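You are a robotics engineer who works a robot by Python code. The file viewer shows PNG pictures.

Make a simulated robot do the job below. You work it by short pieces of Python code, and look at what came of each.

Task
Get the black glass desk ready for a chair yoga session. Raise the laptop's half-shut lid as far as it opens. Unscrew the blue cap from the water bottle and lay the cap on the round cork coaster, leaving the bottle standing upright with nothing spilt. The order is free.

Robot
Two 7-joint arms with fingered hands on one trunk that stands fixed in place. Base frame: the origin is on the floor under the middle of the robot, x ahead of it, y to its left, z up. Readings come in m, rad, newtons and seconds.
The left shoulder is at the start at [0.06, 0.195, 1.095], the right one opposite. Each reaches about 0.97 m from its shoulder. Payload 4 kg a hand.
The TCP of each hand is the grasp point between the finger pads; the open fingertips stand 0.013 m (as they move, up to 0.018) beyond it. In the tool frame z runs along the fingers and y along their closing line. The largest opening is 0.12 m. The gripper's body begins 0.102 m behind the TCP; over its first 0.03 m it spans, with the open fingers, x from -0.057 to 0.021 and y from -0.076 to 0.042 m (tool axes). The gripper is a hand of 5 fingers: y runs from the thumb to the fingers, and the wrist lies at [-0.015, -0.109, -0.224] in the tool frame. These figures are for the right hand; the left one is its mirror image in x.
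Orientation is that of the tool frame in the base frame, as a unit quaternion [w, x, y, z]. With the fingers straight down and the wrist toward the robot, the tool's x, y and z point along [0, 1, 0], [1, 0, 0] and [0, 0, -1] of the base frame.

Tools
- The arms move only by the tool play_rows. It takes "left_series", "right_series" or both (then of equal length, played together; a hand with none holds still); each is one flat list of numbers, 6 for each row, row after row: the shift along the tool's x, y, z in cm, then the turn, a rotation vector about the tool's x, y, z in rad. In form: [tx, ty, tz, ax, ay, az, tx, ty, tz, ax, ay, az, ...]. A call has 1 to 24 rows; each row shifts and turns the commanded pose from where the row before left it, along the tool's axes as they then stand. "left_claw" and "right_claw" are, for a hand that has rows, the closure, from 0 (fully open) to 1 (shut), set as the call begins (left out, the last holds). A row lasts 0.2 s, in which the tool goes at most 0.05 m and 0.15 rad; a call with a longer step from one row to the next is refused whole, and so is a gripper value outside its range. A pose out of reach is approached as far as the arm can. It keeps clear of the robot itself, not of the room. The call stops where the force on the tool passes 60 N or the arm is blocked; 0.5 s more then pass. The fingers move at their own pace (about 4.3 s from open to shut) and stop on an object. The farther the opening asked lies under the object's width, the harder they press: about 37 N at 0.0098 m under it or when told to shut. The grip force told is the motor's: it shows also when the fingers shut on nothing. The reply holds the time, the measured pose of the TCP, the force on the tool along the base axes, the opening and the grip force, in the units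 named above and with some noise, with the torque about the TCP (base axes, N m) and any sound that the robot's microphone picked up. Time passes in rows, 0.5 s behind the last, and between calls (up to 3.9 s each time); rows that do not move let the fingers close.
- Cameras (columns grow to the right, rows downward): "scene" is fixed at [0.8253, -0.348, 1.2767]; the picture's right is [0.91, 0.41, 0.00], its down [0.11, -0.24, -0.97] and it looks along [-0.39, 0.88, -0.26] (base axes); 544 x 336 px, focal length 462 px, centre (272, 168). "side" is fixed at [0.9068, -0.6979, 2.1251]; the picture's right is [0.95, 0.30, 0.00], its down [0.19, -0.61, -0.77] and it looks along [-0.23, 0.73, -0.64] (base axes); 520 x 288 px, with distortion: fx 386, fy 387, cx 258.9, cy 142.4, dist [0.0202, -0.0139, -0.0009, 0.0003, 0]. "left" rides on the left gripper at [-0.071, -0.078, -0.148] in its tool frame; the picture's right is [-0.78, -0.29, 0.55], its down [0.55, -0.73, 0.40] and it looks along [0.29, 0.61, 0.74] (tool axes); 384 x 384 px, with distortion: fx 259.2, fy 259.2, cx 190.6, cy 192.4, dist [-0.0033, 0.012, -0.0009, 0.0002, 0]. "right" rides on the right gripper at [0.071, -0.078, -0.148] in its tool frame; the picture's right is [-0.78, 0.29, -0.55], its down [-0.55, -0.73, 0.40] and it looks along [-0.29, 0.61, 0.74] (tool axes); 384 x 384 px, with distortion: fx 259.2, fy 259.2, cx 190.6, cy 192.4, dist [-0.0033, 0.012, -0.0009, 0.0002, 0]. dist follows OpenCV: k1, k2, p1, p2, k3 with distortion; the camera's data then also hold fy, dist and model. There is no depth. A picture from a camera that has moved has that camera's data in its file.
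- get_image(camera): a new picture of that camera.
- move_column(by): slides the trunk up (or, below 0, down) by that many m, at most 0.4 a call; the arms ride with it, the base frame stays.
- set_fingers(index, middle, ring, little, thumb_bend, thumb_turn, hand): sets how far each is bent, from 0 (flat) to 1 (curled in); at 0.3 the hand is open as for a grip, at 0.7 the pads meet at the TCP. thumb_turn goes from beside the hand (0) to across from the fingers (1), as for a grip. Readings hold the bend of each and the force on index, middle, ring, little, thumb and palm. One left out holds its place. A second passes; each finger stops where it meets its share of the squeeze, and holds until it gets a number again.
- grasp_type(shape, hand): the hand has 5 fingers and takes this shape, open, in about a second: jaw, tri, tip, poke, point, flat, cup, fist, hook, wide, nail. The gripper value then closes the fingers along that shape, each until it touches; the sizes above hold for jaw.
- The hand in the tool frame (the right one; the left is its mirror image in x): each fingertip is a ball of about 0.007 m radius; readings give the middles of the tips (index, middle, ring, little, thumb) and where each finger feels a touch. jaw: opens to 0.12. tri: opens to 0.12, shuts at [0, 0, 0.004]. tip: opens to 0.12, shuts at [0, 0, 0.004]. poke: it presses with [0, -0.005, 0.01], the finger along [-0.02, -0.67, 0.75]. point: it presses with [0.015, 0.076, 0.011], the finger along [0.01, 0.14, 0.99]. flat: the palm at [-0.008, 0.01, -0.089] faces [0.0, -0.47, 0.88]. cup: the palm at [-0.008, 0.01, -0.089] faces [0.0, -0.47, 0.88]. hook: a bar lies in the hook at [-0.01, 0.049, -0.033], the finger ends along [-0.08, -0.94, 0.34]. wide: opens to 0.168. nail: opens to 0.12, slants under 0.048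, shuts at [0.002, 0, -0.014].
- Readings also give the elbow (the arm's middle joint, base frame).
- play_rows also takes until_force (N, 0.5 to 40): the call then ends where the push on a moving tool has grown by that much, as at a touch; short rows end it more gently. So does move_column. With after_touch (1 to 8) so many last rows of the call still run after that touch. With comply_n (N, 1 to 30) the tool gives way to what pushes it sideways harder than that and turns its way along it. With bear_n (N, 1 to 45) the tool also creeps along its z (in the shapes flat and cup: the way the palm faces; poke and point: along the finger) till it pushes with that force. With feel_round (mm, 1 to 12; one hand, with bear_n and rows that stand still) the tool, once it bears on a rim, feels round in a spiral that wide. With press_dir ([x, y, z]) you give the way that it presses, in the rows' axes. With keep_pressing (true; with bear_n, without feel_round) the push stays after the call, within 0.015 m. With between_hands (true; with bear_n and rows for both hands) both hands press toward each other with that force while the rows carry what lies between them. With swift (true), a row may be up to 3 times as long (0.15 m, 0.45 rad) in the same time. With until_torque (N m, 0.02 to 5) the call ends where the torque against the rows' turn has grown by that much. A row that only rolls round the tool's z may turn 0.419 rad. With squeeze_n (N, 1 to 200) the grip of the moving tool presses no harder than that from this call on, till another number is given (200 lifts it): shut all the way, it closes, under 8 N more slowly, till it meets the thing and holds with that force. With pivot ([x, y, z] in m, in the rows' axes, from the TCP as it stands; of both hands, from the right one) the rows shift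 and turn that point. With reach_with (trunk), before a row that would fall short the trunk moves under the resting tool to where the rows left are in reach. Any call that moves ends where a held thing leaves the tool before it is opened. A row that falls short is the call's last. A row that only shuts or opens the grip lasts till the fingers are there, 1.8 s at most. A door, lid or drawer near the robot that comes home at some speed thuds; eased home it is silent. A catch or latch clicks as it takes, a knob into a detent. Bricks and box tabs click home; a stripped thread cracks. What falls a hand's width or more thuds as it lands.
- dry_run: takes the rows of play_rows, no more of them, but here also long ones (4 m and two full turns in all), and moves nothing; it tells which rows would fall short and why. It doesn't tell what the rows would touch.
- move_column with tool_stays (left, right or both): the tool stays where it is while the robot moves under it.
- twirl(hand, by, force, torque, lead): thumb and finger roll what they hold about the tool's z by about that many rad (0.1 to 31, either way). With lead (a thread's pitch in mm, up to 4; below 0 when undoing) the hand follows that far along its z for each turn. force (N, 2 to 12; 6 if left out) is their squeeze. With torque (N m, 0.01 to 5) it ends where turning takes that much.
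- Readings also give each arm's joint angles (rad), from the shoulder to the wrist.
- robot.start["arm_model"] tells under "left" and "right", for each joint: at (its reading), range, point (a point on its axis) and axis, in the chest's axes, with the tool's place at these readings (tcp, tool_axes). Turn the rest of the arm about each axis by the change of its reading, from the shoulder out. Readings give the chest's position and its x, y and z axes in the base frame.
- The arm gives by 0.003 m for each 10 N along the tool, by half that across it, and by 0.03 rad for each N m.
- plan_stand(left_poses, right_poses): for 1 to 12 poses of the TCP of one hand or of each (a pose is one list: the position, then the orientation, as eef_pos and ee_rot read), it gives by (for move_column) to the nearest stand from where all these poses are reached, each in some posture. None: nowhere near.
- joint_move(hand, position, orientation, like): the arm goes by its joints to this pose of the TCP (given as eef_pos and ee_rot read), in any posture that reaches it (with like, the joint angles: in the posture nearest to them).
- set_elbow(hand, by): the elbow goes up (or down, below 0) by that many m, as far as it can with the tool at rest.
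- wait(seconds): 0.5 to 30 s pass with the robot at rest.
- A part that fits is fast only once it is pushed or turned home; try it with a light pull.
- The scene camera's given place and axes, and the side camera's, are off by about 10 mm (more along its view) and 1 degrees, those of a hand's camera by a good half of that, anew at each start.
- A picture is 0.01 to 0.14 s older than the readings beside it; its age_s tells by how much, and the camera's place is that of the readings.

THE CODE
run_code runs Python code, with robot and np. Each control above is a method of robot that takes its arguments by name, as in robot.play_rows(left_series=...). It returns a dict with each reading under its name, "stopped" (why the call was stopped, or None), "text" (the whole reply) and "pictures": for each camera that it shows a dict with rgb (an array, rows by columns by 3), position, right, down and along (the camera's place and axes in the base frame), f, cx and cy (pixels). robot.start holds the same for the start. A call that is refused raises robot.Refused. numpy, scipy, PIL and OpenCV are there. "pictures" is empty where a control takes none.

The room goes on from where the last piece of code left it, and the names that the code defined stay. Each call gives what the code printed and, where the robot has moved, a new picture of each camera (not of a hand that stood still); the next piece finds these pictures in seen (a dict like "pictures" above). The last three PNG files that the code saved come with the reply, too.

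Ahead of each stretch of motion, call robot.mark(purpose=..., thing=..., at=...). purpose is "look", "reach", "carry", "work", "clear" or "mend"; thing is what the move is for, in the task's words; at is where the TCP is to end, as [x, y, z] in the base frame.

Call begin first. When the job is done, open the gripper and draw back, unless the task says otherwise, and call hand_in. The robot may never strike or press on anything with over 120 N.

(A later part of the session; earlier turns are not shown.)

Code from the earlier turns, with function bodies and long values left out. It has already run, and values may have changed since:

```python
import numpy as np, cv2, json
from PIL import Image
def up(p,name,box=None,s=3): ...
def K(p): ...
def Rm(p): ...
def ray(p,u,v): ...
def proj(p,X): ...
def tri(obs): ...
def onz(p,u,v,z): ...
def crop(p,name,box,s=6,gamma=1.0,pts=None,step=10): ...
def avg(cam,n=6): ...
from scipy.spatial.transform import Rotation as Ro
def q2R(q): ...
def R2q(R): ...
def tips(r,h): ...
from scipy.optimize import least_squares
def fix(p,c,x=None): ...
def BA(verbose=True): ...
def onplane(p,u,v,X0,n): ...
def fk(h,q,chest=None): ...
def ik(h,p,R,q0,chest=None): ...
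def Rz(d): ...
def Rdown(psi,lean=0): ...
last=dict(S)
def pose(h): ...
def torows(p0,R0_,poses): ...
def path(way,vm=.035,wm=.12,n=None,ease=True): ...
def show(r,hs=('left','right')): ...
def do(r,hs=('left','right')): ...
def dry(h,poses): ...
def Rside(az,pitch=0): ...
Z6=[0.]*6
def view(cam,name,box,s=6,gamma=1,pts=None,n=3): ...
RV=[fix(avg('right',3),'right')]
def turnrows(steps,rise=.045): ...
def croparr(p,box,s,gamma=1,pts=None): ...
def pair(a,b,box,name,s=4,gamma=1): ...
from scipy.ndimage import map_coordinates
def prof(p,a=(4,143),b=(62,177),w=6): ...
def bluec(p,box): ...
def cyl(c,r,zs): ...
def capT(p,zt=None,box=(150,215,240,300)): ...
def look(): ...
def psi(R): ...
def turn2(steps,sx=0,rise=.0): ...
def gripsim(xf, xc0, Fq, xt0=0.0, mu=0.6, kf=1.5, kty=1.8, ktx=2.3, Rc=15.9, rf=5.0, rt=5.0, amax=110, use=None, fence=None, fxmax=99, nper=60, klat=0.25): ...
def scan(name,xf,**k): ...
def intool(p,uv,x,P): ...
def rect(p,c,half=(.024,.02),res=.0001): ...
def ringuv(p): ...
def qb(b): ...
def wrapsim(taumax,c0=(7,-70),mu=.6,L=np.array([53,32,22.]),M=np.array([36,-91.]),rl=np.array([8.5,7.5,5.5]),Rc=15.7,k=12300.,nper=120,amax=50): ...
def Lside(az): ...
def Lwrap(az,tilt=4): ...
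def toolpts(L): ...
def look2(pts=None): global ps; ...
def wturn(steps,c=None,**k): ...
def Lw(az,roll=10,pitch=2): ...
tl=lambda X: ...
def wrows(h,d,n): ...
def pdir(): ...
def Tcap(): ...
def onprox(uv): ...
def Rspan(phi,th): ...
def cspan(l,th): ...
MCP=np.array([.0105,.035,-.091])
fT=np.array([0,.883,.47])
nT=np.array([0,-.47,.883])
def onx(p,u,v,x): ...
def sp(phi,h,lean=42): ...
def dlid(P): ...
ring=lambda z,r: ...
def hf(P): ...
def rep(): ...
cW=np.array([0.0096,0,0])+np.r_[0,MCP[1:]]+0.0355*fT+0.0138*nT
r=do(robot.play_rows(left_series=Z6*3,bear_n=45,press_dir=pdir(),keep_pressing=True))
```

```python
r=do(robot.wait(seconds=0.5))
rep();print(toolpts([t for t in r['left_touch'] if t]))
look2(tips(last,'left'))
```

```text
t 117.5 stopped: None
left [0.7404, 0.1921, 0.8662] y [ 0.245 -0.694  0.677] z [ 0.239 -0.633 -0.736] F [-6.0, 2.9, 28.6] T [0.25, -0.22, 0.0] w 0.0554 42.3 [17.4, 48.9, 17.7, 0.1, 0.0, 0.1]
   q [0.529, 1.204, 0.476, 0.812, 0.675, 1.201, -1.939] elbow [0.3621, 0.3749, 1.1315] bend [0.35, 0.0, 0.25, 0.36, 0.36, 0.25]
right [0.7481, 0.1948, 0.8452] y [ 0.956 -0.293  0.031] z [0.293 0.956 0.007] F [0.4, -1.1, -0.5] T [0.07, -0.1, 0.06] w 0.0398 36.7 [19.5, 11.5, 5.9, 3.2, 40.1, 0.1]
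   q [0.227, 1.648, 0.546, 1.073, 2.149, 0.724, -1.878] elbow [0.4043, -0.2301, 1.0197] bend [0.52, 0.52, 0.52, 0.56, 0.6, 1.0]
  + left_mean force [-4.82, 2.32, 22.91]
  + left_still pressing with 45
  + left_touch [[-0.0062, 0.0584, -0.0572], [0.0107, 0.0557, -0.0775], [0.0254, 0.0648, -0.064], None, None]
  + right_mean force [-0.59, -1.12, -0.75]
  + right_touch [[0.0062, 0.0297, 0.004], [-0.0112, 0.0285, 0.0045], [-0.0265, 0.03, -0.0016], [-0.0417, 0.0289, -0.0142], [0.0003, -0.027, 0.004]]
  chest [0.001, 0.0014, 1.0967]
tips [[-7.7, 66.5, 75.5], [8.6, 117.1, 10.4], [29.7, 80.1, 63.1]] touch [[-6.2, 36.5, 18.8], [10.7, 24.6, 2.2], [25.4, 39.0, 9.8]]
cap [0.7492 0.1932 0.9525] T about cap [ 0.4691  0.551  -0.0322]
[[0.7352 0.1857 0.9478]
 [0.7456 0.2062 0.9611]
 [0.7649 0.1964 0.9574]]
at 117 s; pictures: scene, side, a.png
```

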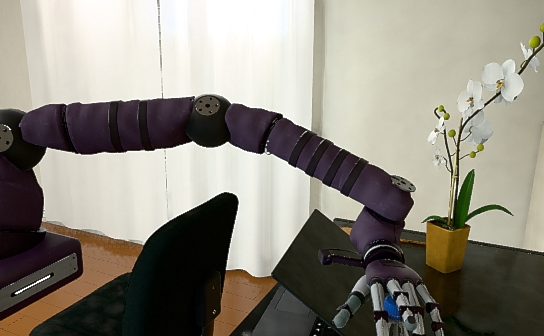

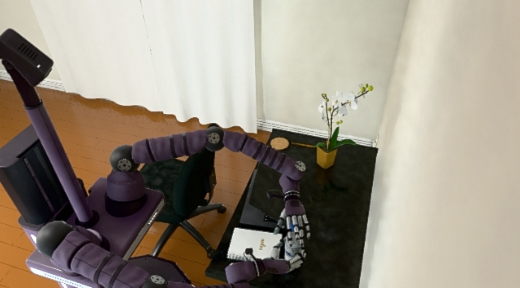

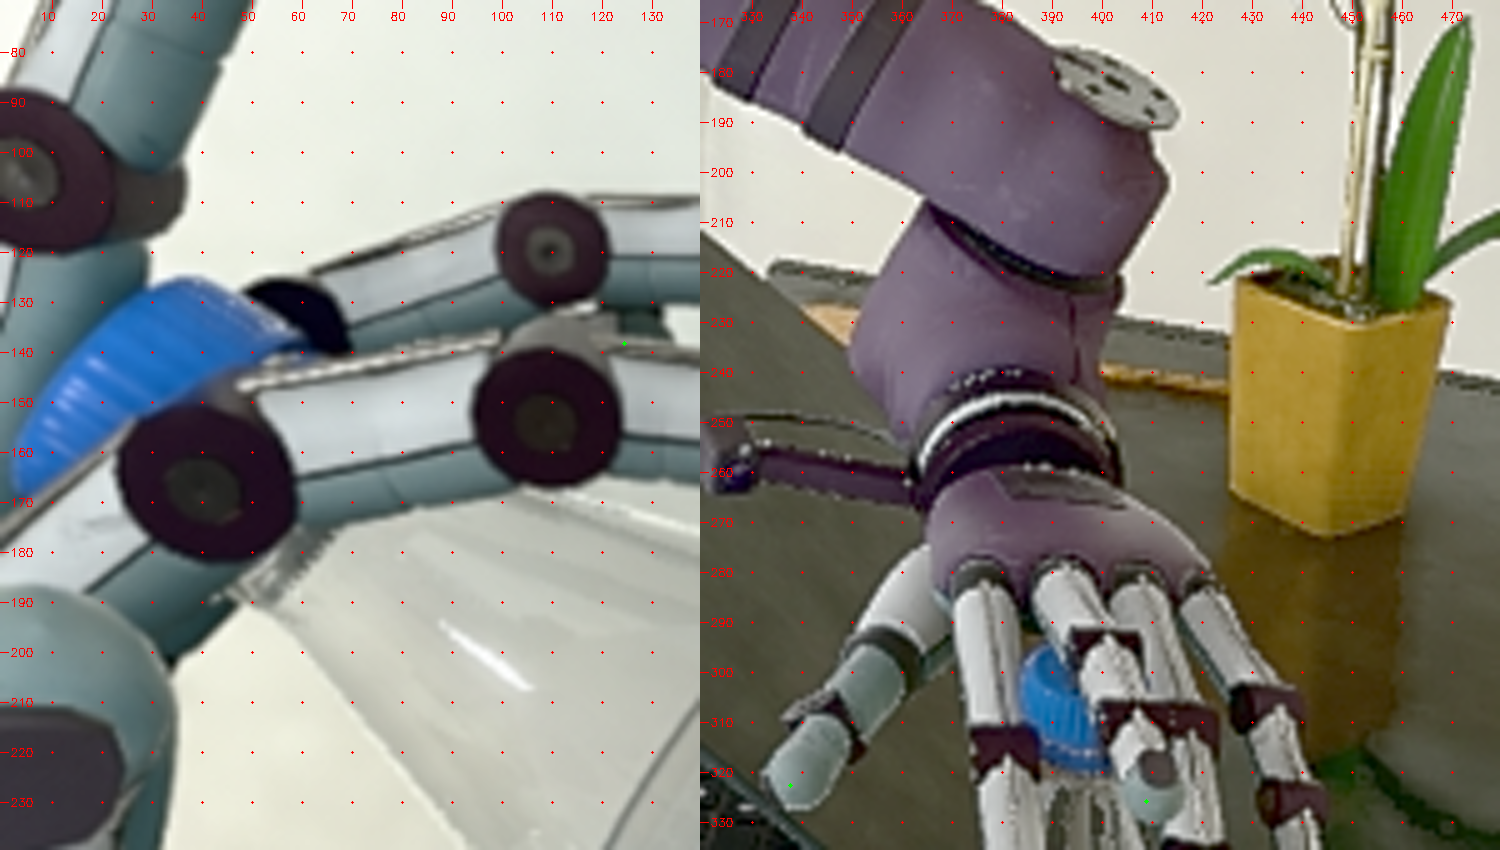

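```python
cW=np.array([0.0096,0,0])+np.r_[0,MCP[1:]]+0.038*fT+0.012*nT;print(toolpts(cW))
r=wturn([.05,.07,.05],bear_n=45,press_dir=pdir(),keep_pressing=True)
rep();print(toolpts([t for t in r['left_touch'] if t]))
```

```text
[0.7499 0.1913 0.9549]
t 118.7 stopped: None
left [0.7416, 0.1906, 0.8669] y [ 0.341 -0.649  0.68 ] z [ 0.347 -0.586 -0.732] F [-4.8, 6.3, 42.3] T [0.29, -0.23, -0.41] w 0.0563 50.0 [30.9, 62.9, 5.8, 0.0, 0.0, 0.0]
   q [0.593, 1.112, 0.501, 1.04, 0.785, 0.972, -2.054] elbow [0.3413, 0.397, 1.1569] bend [0.38, 0.0, 0.23, 0.36, 0.36, 0.25]
right [0.7491, 0.1937, 0.8459] y [ 0.957 -0.287  0.032] z [0.287 0.958 0.005] F [2.0, -2.9, -1.8] T [0.06, -0.1, 0.34] w 0.0398 37.2 [20.5, 12.1, 6.7, 3.5, 38.6, 0.1]
   q [0.225, 1.648, 0.543, 1.065, 2.131, 0.719, -1.857] elbow [0.4051, -0.2306, 1.0198] bend [0.52, 0.52, 0.52, 0.55, 0.6, 1.0]
  + left_still pressing with 45
  + left_touch [[-0.0071, 0.0553, -0.0613], [0.0096, 0.0558, -0.077], [0.0236, 0.0643, -0.0629], None, None]
  + right_touch [[0.0062, 0.0301, 0.0037], [-0.0109, 0.0289, 0.0043], [-0.0272, 0.0298, -0.0008], [-0.0424, 0.0281, -0.0136], [-0.0001, -0.0262, 0.0032]]
  + left joints allow a turn about the tool's z of [0.873, -1.047]
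  chest [0.0004, 0.0004, 1.0963]
[[-0.009, 0.054, 0.0067], [0.0074, 0.1376, -0.0321], [0.0283, 0.0811, 0.0002], [0.0582, 0.0602, -0.0172], [-0.0624, 0.0564, -0.0392]]
tips [[-9.0, 62.7, 77.3], [7.4, 118.3, 3.8], [28.3, 83.6, 58.9]] touch [[-7.1, 31.9, 16.7], [9.6, 24.9, 2.6], [23.6, 39.1, 11.0]]
cap [0.7498 0.1911 0.9558] T about cap [ 0.8283  0.5415 -0.4638]
[[0.733  0.1872 0.9492]
 [0.7423 0.2042 0.9615]
 [0.7623 0.1972 0.9573]]
at 119 s; pictures: scene, left, side, a.png
```

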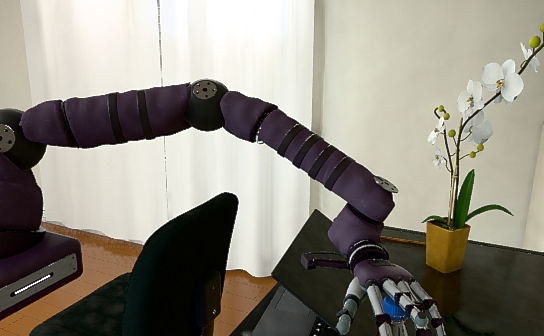

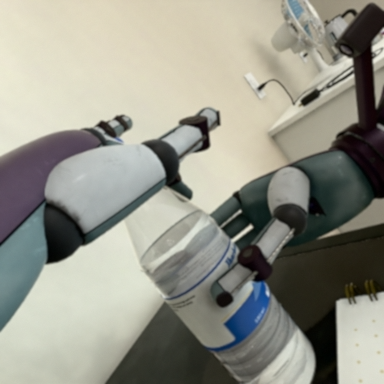

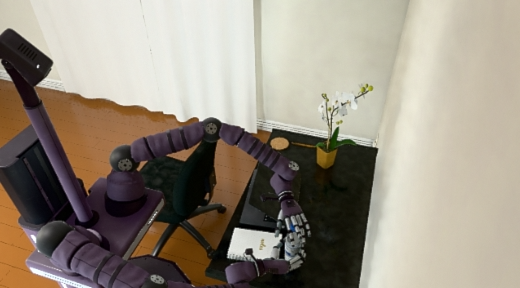

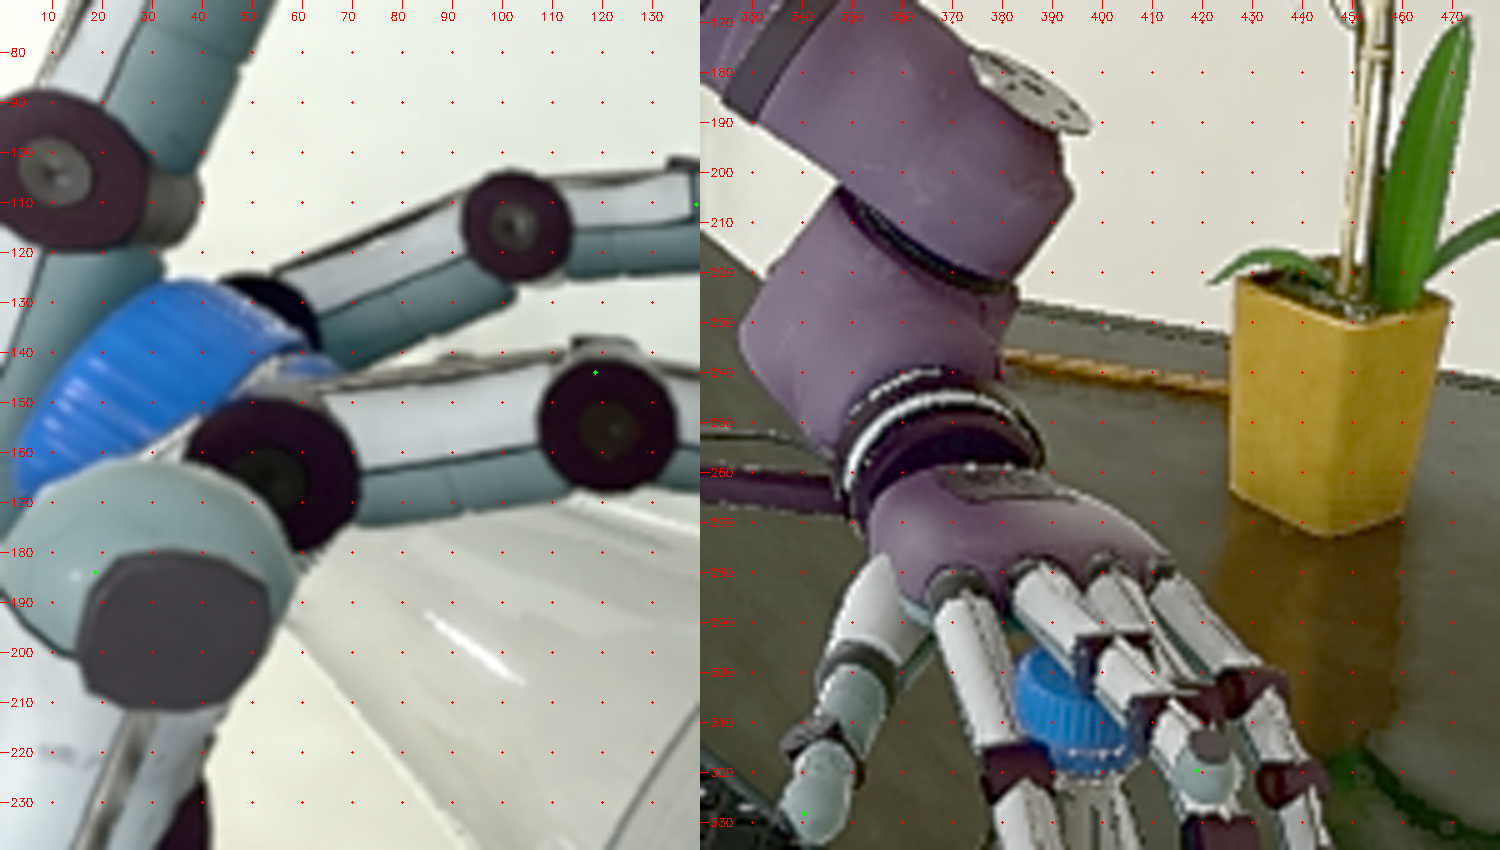

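```python
r=wturn([.06,.08,.06],bear_n=45,press_dir=pdir(),keep_pressing=True)
rep();print(toolpts([t for t in r['left_touch'] if t]))
```

```text
t 120.1 stopped: None
left [0.7411, 0.1898, 0.8666] y [ 0.459 -0.57   0.681] z [ 0.447 -0.514 -0.732] F [-2.7, 10.1, 43.6] T [0.05, 0.0, -0.73] w 0.0562 52.3 [38.1, 64.3, 1.7, 0.0, 0.1, 0.1]
   q [0.679, 1.049, 0.569, 1.248, 0.942, 0.731, -2.21] elbow [0.3209, 0.4222, 1.17] bend [0.39, 0.0, 0.22, 0.36, 0.36, 0.25]
right [0.7478, 0.1935, 0.8442] y [ 0.959 -0.281  0.032] z [0.281 0.96  0.005] F [0.6, -4.0, -2.2] T [0.08, -0.16, 0.62] w 0.0403 37.3 [20.2, 11.7, 7.0, 3.9, 37.7, 0.0]
   q [0.225, 1.644, 0.539, 1.063, 2.119, 0.716, -1.843] elbow [0.4051, -0.2306, 1.0198] bend [0.52, 0.52, 0.52, 0.55, 0.6, 1.0]
  + left_still pressing with 45
  + left_touch [[-0.0072, 0.0556, -0.0602], [0.0084, 0.0569, -0.0761], [0.0222, 0.0659, -0.0619], None, None]
  + right_touch [[0.0063, 0.03, 0.0041], [-0.0113, 0.0288, 0.0036], [-0.0266, 0.0309, -0.001], [-0.0421, 0.0288, -0.0139], [0.0003, -0.0277, 0.0026]]
  + left joints allow a turn about the tool's z of [2.618, -0.698]
  chest [0.0002, 0.0007, 1.0963]
[[-0.0079, 0.0522, 0.0081], [0.0091, 0.1395, -0.0358], [0.026, 0.0832, -0.0017], [0.0582, 0.0602, -0.0172], [-0.0624, 0.0564, -0.0392]]
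tips [[-7.9, 61.8, 79.4], [9.1, 118.2, -0.4], [26.0, 84.5, 56.2]] touch [[-7.2, 32.7, 17.5], [8.4, 26.3, 2.9], [22.2, 41.0, 11.2]]
cap [0.7494 0.1922 0.9554] T about cap [ 0.8414  0.6018 -0.8204]
[[0.7342 0.1844 0.9484]
 [0.7397 0.2018 0.9612]
 [0.7607 0.1983 0.9572]]
at 120 s; pictures: scene, left, side, a.png
```

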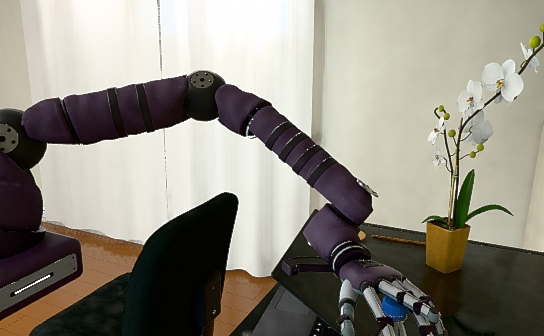

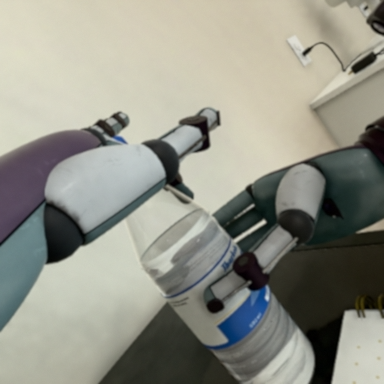

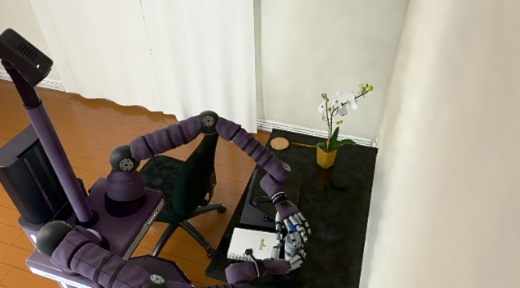

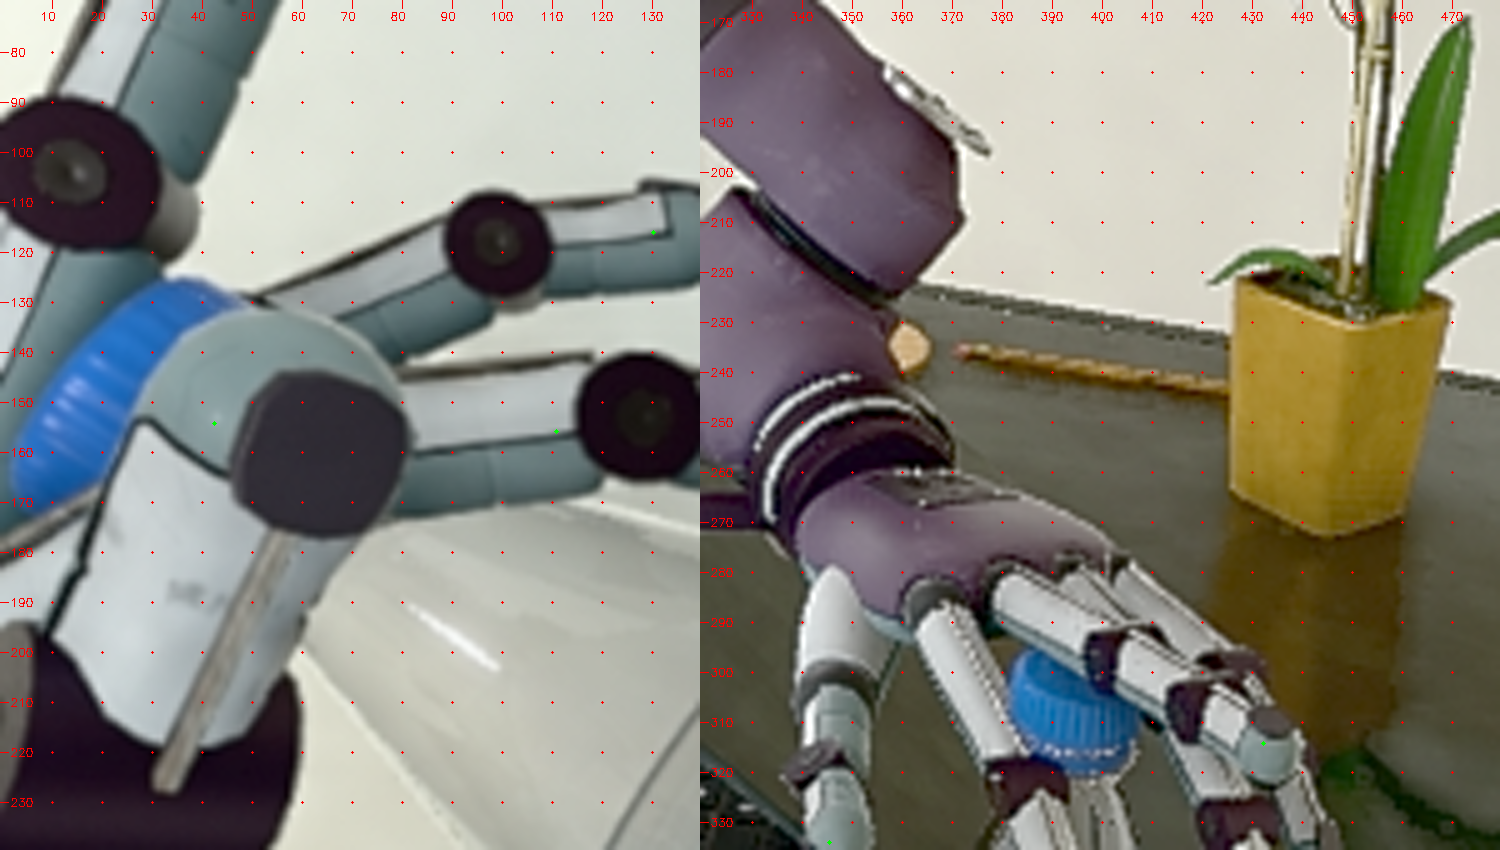

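```python
p,R=pose('left');cc=p+R@cW
for a in (0,6,12,18,24):
    R1=Rz(a)@R;p1=cc-R1@cW
    w=p1+R1@[.015,-.109,-.224];c=p1+R1@[-.071,-.078,-.148];t=p1+R1@np.array(last['left_fingertips'][4])
    print(a,w.round(3),dlid(w).round(3),'cam',dlid(c).round(3),np.linalg.norm(c-RV[-1]['position']).round(3),'thumb',np.linalg.norm(t-RV[-1]['position']).round(3))
Image.fromarray(np.hstack([croparr(RV[i],(0,120,70,190),6,1.) for i in (-9,-3,-2,-1)])).save('a.png')
Image.fromarray(np.hstack([croparr(RV[i],(110,180,250,320),3,1.) for i in (-9,-3,-2,-1)])).save('b.png')
```

```text
0 [0.602 0.377 0.957] [0.09] cam [0.05] 0.198 thumb 0.094
6 [0.584 0.36  0.957] [0.078] cam [0.057] 0.183 thumb 0.095
12 [0.567 0.342 0.957] [0.067] cam [0.07] 0.168 thumb 0.097
18 [0.553 0.322 0.957] [0.059] cam [0.085] 0.152 thumb 0.101
24 [0.54  0.301 0.957] [0.055] cam [0.102] 0.136 thumb 0.106
at 120 s; pictures: a.png, b.png
```

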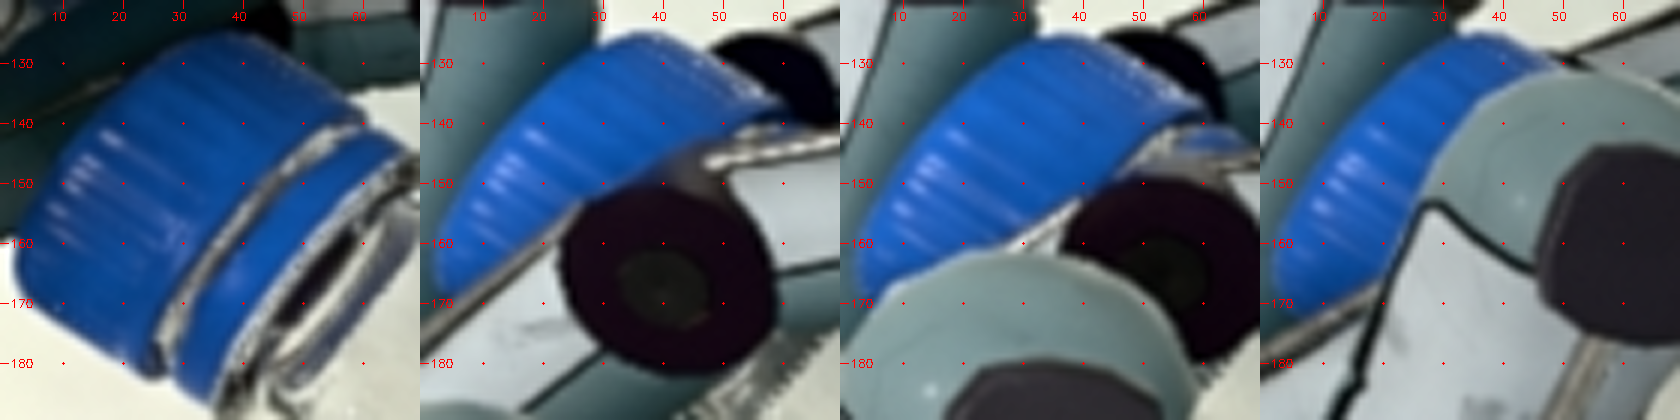

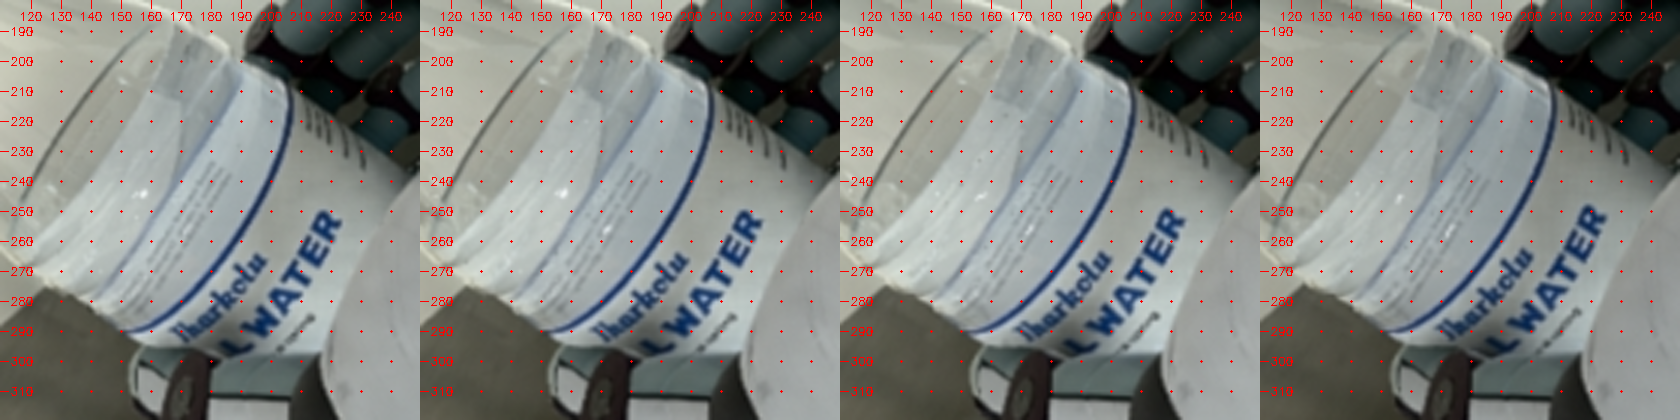

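```python
def wturn2(steps,dl=0,**k):
    p,R=pose('left');cc=p+R@cW;rows=[];R1=R
    for a in steps:
        R2=Rz(np.degrees(a))@Ro.from_rotvec(R1[:,0]*np.radians(dl)*a/sum(steps)).as_matrix()@R1
        rows+=[0.,0.,0.]+[float(v) for v in Ro.from_matrix(R1.T@R2).as_rotvec()];R1=R2
    print('wrist z',(cc-R1@cW+R1@[.015,-.109,-.224]).round(3))
    robot.mark(purpose='work',thing='blue cap',at=(cc-R1@cW).tolist())
    return rows
rows=wturn2([.06,.09,.06],3)
assert (Ro.from_rotvec(R[:,0]*.05).as_matrix()@R@[.015,-.109,-.224])[2]>(R@[.015,-.109,-.224])[2]
r=do(robot.play_rows(left_series=rows,pivot=cW.tolist(),bear_n=45,press_dir=pdir(),keep_pressing=True))
rep();print(toolpts([t for t in r['left_touch'] if t]));look2(tips(last,'left'))
```

```text
wrist z [0.567 0.342 0.969]
t 121.3 stopped: None
left [0.7381, 0.1893, 0.8665] y [ 0.594 -0.473  0.651] z [ 0.517 -0.396 -0.759] F [-3.4, 10.1, 43.2] T [-0.37, 0.06, -0.7] w 0.0569 50.6 [37.8, 60.1, 3.1, 0.1, 0.0, 0.1]
   q [0.794, 1.023, 0.705, 1.442, 1.161, 0.44, -2.447] elbow [0.3002, 0.4459, 1.1734] bend [0.4, 0.0, 0.21, 0.36, 0.36, 0.25]
right [0.7473, 0.193, 0.8442] y [ 0.961 -0.274  0.035] z [0.274 0.962 0.004] F [0.3, -5.8, -2.6] T [0.12, -0.18, 0.71] w 0.0406 37.3 [20.5, 11.4, 7.3, 4.3, 38.1, 0.0]
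   q [0.225, 1.642, 0.538, 1.061, 2.108, 0.714, -1.833] elbow [0.4066, -0.2316, 1.0206] bend [0.52, 0.52, 0.52, 0.55, 0.6, 1.0]
  + left_still pressing with 45
  + left_touch [[-0.0079, 0.0547, -0.0578], [0.0086, 0.0573, -0.0763], [0.0208, 0.0672, -0.0626], None, None]
  + right_touch [[0.0065, 0.0297, 0.0038], [-0.0112, 0.03, 0.0037], [-0.0272, 0.0309, -0.0001], [-0.0425, 0.0291, -0.0139], [0.0, -0.0274, 0.003]]
  + left joints allow a turn about the tool's z of [3.142, -0.175]
  chest [0.0, 0.0007, 1.0963]
tips [[-8.3, 59.7, 80.5], [9.5, 116.2, 13.7], [22.3, 84.7, 53.7]] touch [[-7.9, 33.0, 20.1], [8.6, 26.6, 2.5], [20.8, 41.8, 9.9]]
cap [0.749  0.1918 0.955 ] T about cap [ 0.4149  0.8337 -0.8191]
[[0.7358 0.1801 0.9459]
 [0.738  0.1991 0.9618]
 [0.7585 0.1986 0.958 ]]
at 121 s; pictures: scene, left, side, a.png
```

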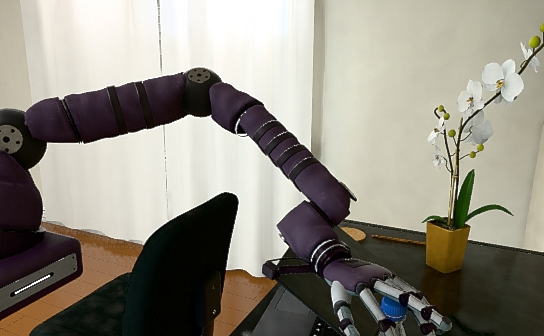

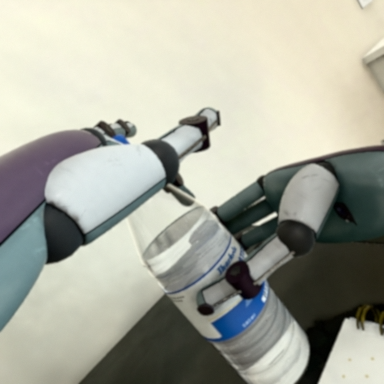

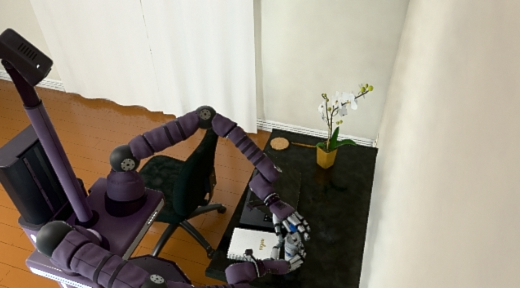

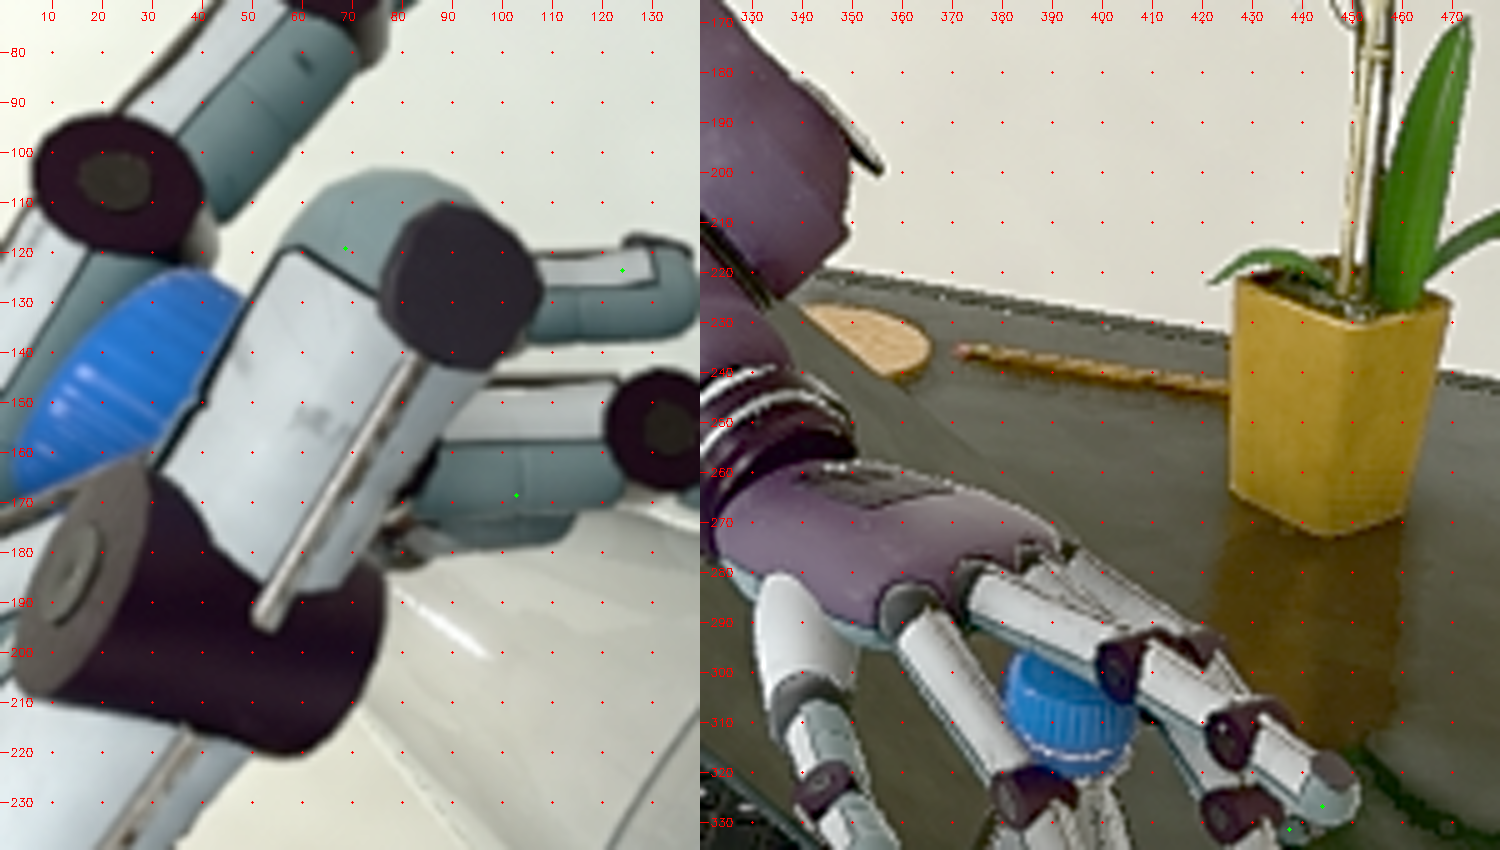

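```python
Image.fromarray(np.hstack([croparr(RV[i],(0,120,56,176),8,1.) for i in (-4,-3,-2,-1)])).save('a.png')
print(len(RV))
from scipy.ndimage import gaussian_filter
def enh(p,box=(0,120,56,176),s=8):
    a=p['rgb'].astype(float);g=a[...,2]+a[...,1];m=(a[...,2]-a[...,0])>60
    h=(g-gaussian_filter(g*m,2)/np.maximum(gaussian_filter(m*1.,2),1e-3))*m
    im=np.clip(128+6*h,0,255).astype(np.uint8)[box[1]:box[3],box[0]:box[2]]
    return cv2.resize(im,None,fx=s,fy=s,interpolation=cv2.INTER_CUBIC)
Image.fromarray(np.hstack([enh(RV[i]) for i in (-7,-3,-2,-1)])).save('b.png')
```

```text
43
at 121 s; pictures: a.png, b.png
```

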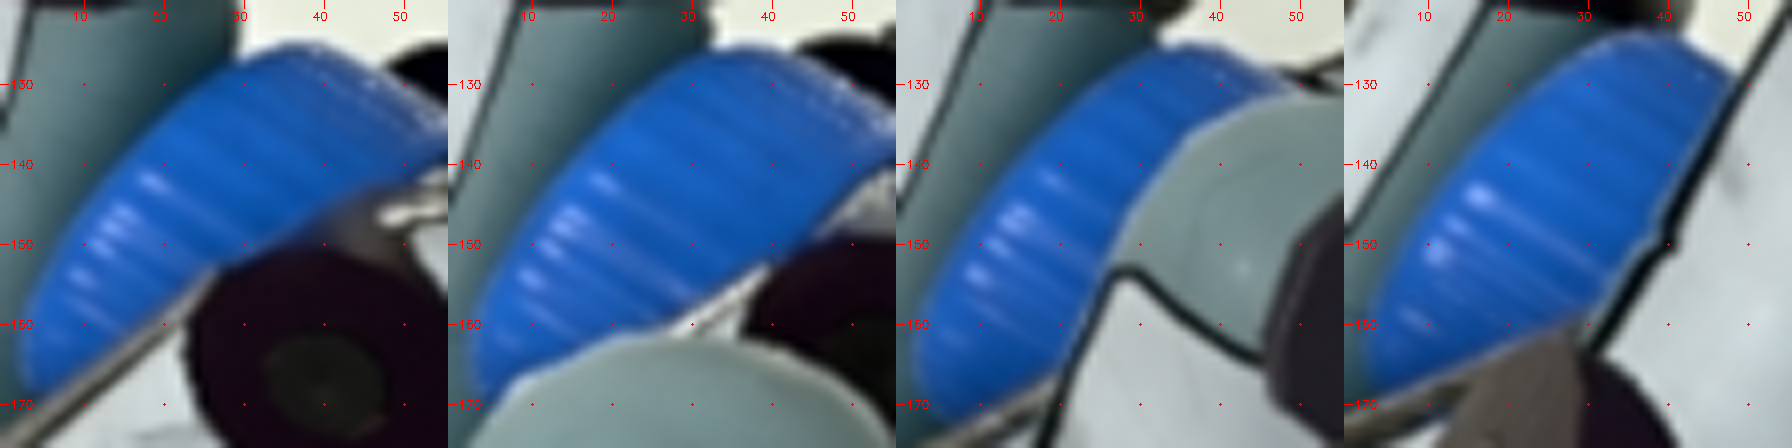

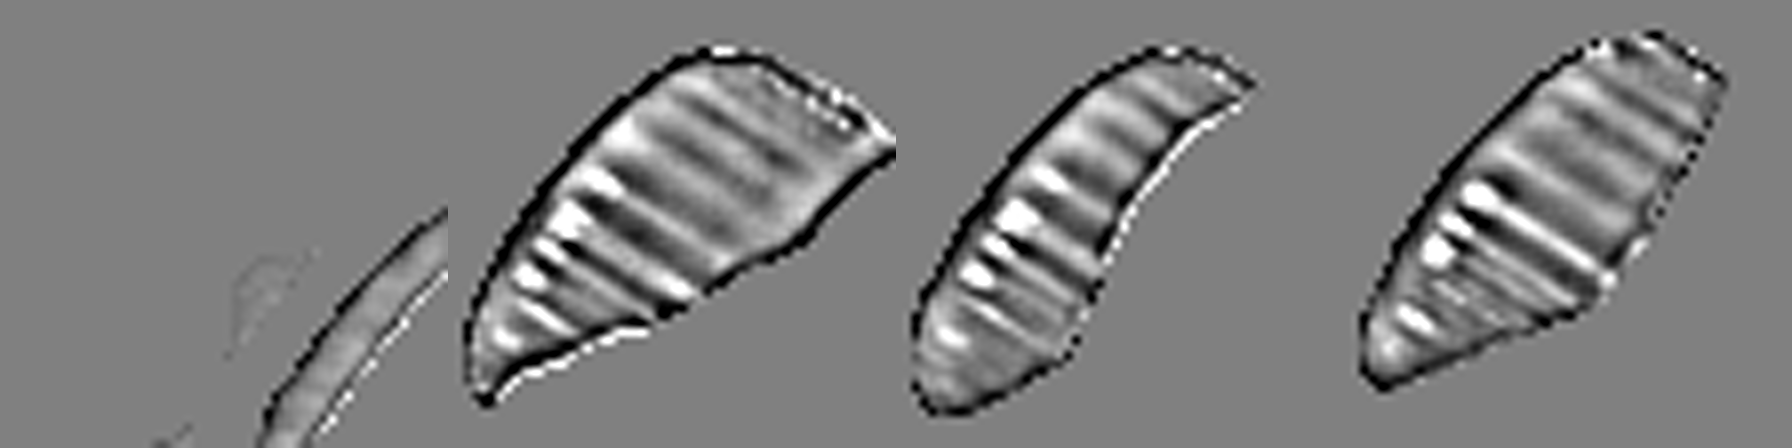

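```python
P0=RV[-9]
def unwrap(p,c,R_,zs,th):
    T,Z=np.meshgrid(th,zs);X=np.stack([c[0]+R_*np.cos(T),c[1]+R_*np.sin(T),Z],-1).reshape(-1,3)
    uv=proj(P0,X);a=p['rgb'].astype(float)
    return np.stack([map_coordinates(a[...,k],[uv[:,1],uv[:,0]],order=3,mode='nearest').reshape(T.shape) for k in range(3)],-1)
def capedge(p):
    a=p['rgb'].astype(float);g=a[...,2]-.5*(a[...,0]+a[...,1]);out=[]
    for an in np.radians(np.arange(140,300,6)):
        s=np.arange(0,40,.1);u=24+s*np.cos(an);v=146+s*np.sin(an)
        y=map_coordinates(g,[v,u],order=1,mode='nearest');i=np.argmax(y<50)
        if i>0 and u[i]>.5: out.append((u[i],v[i]))
    return np.array(out)
from scipy.spatial import ConvexHull
def fitcap(p,x0=(0.750,0.192,0.962),fixr=None):
    E=capedge(p);t=np.linspace(0,6.283,90)
    def res(x):
        X=np.vstack([np.c_[x[0]+rr*np.cos(t),x[1]+rr*np.sin(t),0*t+x[2]-dz] for rr,dz in ((.0147,0),(.0157,.0012),(.0157,.0145))])
        eq=ConvexHull(proj(P0,X)).equations
        d=(E@eq[:,:2].T+eq[:,2]).max(1)
        return np.r_[d,3000*(x[2]-x0[2])]
    s=least_squares(res,x0,loss='soft_l1',f_scale=.4,x_scale=1e-3);return s.x,np.median(abs(s.fun))
a0=np.arctan2(P0['position'][1]-.192,P0['position'][0]-.75)
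th=a0+np.radians(np.arange(-60,60,.25));ims=[];prs=[];lab=[]
for i in (-9,-4,-3,-2,-1):
    c,e=fitcap(RV[i]);U=unwrap(RV[i],c,.0157,np.linspace(c[2]-.0015,c[2]-.005,40),th);ims.append(U);prs.append(U[...,1].mean(0)+U[...,2].mean(0));print(i,c,e)
    L=unwrap(RV[i],(.75,.192),.032,np.linspace(.862,.842,60),a0+np.radians(np.arange(-45,45,.25)));lab.append(L)
import matplotlib;matplotlib.use('Agg');import matplotlib.pyplot as plt
```

```text
-9 [0.7617 0.2004 0.962 ] 0.23702160705374098
-4 [0.7607 0.1981 0.962 ] 0.15117344962146007
-3 [0.761  0.1983 0.962 ] 0.17279130909668083
-2 [0.7608 0.1983 0.962 ] 0.13856237436998953
-1 [0.7608 0.1975 0.962 ] 0.12382842263195215
Traceback (most recent call last):
  File "code77", line 27, in <module>
    import matplotlib;matplotlib.use('Agg');import matplotlib.pyplot as plt
    ^^^^^^^^^^^^^^^^^
ModuleNotFoundError: No module named 'matplotlib'
at 121 s; pictures: none, as the robot has not moved
```

```python
from scipy.ndimage import gaussian_filter1d
def stretch(U):
    g=U[...,1]+U[...,2];g=g-gaussian_filter1d(g,30,axis=1);return np.clip(128+6*g,0,255).astype(np.uint8)
Image.fromarray(cv2.resize(np.vstack([stretch(U) for U in ims]),None,fx=3,fy=3)).save('a.png')
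Image.fromarray(cv2.resize(np.clip(np.vstack(lab),0,255).astype(np.uint8),None,fx=3,fy=3)).save('b.png')
def shift(a,b,m=40):
    a=a[...,0]-gaussian_filter(a[...,0],12);b=b[...,0]-gaussian_filter(b[...,0],12)
    return (np.argmax([(a[:,60:-60]*np.roll(b,-k,1)[:,60:-60]).sum() for k in range(-m,m+1)])-m)*.25
print([shift(lab[0],l) for l in lab])
```

```text
[np.float64(0.0), np.float64(0.25), np.float64(-9.0), np.float64(-7.5), np.float64(-10.0)]
at 121 s; pictures: a.png, b.png
```

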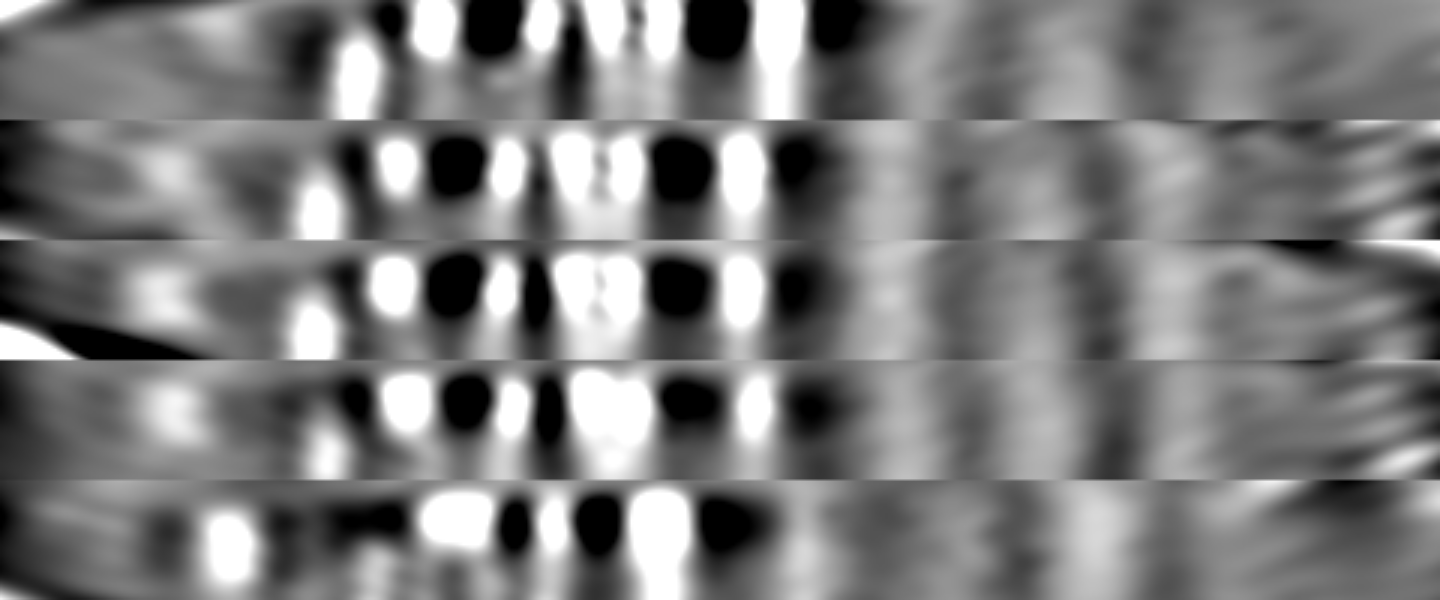

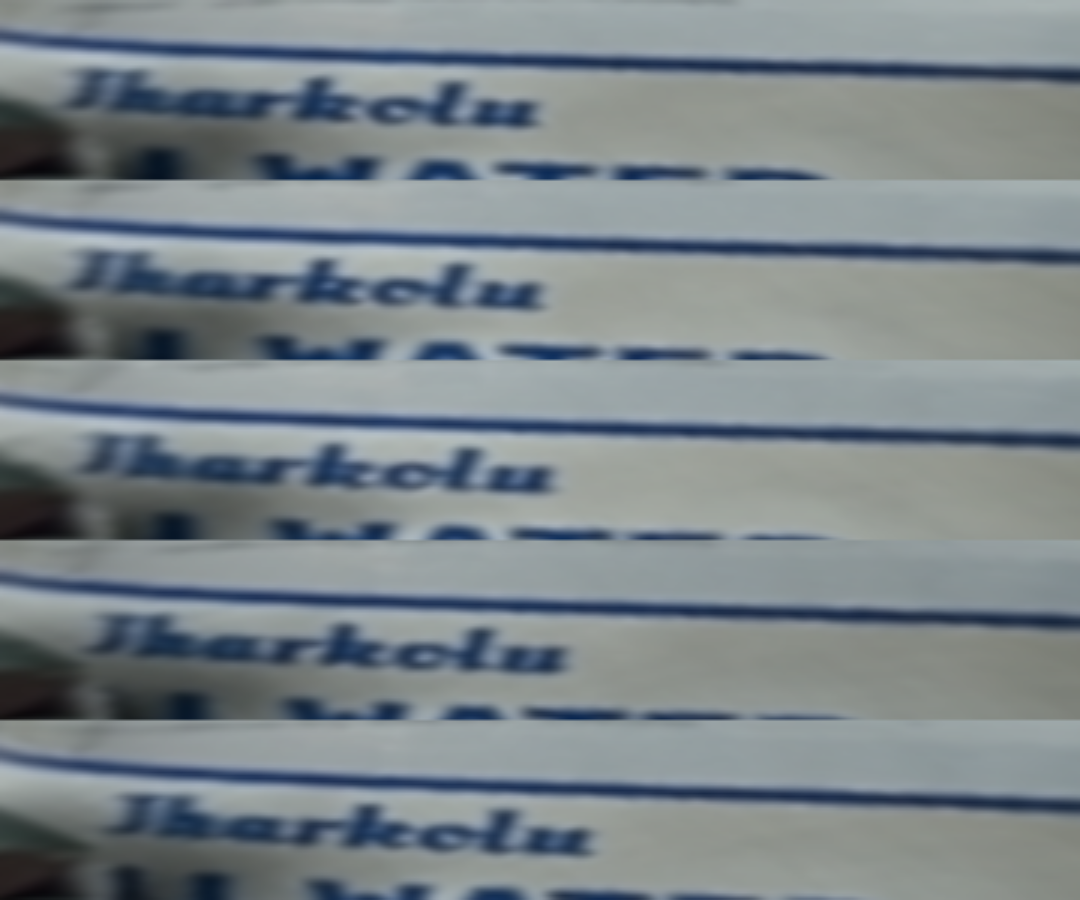

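```python
robot.mark(purpose='mend',thing='blue cap',at=pose('left')[0].tolist())
r=do(robot.set_fingers(index=0.19,ring=0.33,hand='left'))
rep();print(toolpts([t for t in r['left_touch'] if t]));look2(tips(last,'left'))
```

```text
t 122.8 stopped: None
left [0.7381, 0.1894, 0.866] y [ 0.596 -0.476  0.647] z [ 0.517 -0.39  -0.762] F [-3.7, 10.4, 43.2] T [-0.29, 0.05, -0.63] w 0.0557 56.2 [44.2, 68.0, 0.0, 0.0, 0.1, 0.0]
   q [0.796, 1.023, 0.707, 1.445, 1.164, 0.431, -2.454] elbow [0.2971, 0.4461, 1.1738] bend [0.3, 0.0, 0.29, 0.36, 0.36, 0.25]
right [0.7474, 0.1918, 0.8449] y [ 0.96  -0.276  0.037] z [0.276 0.961 0.004] F [0.4, -5.7, -2.9] T [0.1, -0.25, 0.67] w 0.0407 37.6 [20.2, 11.5, 7.3, 3.9, 38.6, 0.1]
   q [0.227, 1.642, 0.539, 1.063, 2.112, 0.716, -1.838] elbow [0.4066, -0.2316, 1.0206] bend [0.52, 0.52, 0.52, 0.55, 0.6, 1.0]
  + left_mean force [-3.65, 10.77, 43.18]
  + left_touch [[-0.0075, 0.0551, -0.0588], [0.0087, 0.0565, -0.0768], None, None, None]
  + right_mean force [0.98, -5.47, -2.64]
  + right_touch [[0.0061, 0.0304, 0.0035], [-0.0114, 0.0303, 0.0045], [-0.0266, 0.0315, -0.0009], [-0.0427, 0.029, -0.0157], [-0.0008, -0.027, 0.0025]]
  chest [0.0002, 0.0006, 1.0963]
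tips [[-9.5, 72.9, 72.9], [8.0, 117.8, 4.2], [26.4, 73.6, 64.8]] touch [[-7.5, 32.9, 19.0], [8.7, 25.7, 2.4]]
cap [0.7492 0.1914 0.9545] T about cap [ 0.5439  0.8564 -0.7527]
[[0.7359 0.1802 0.9464]
 [0.7374 0.1993 0.9612]]
at 123 s; pictures: scene, side, a.png
```

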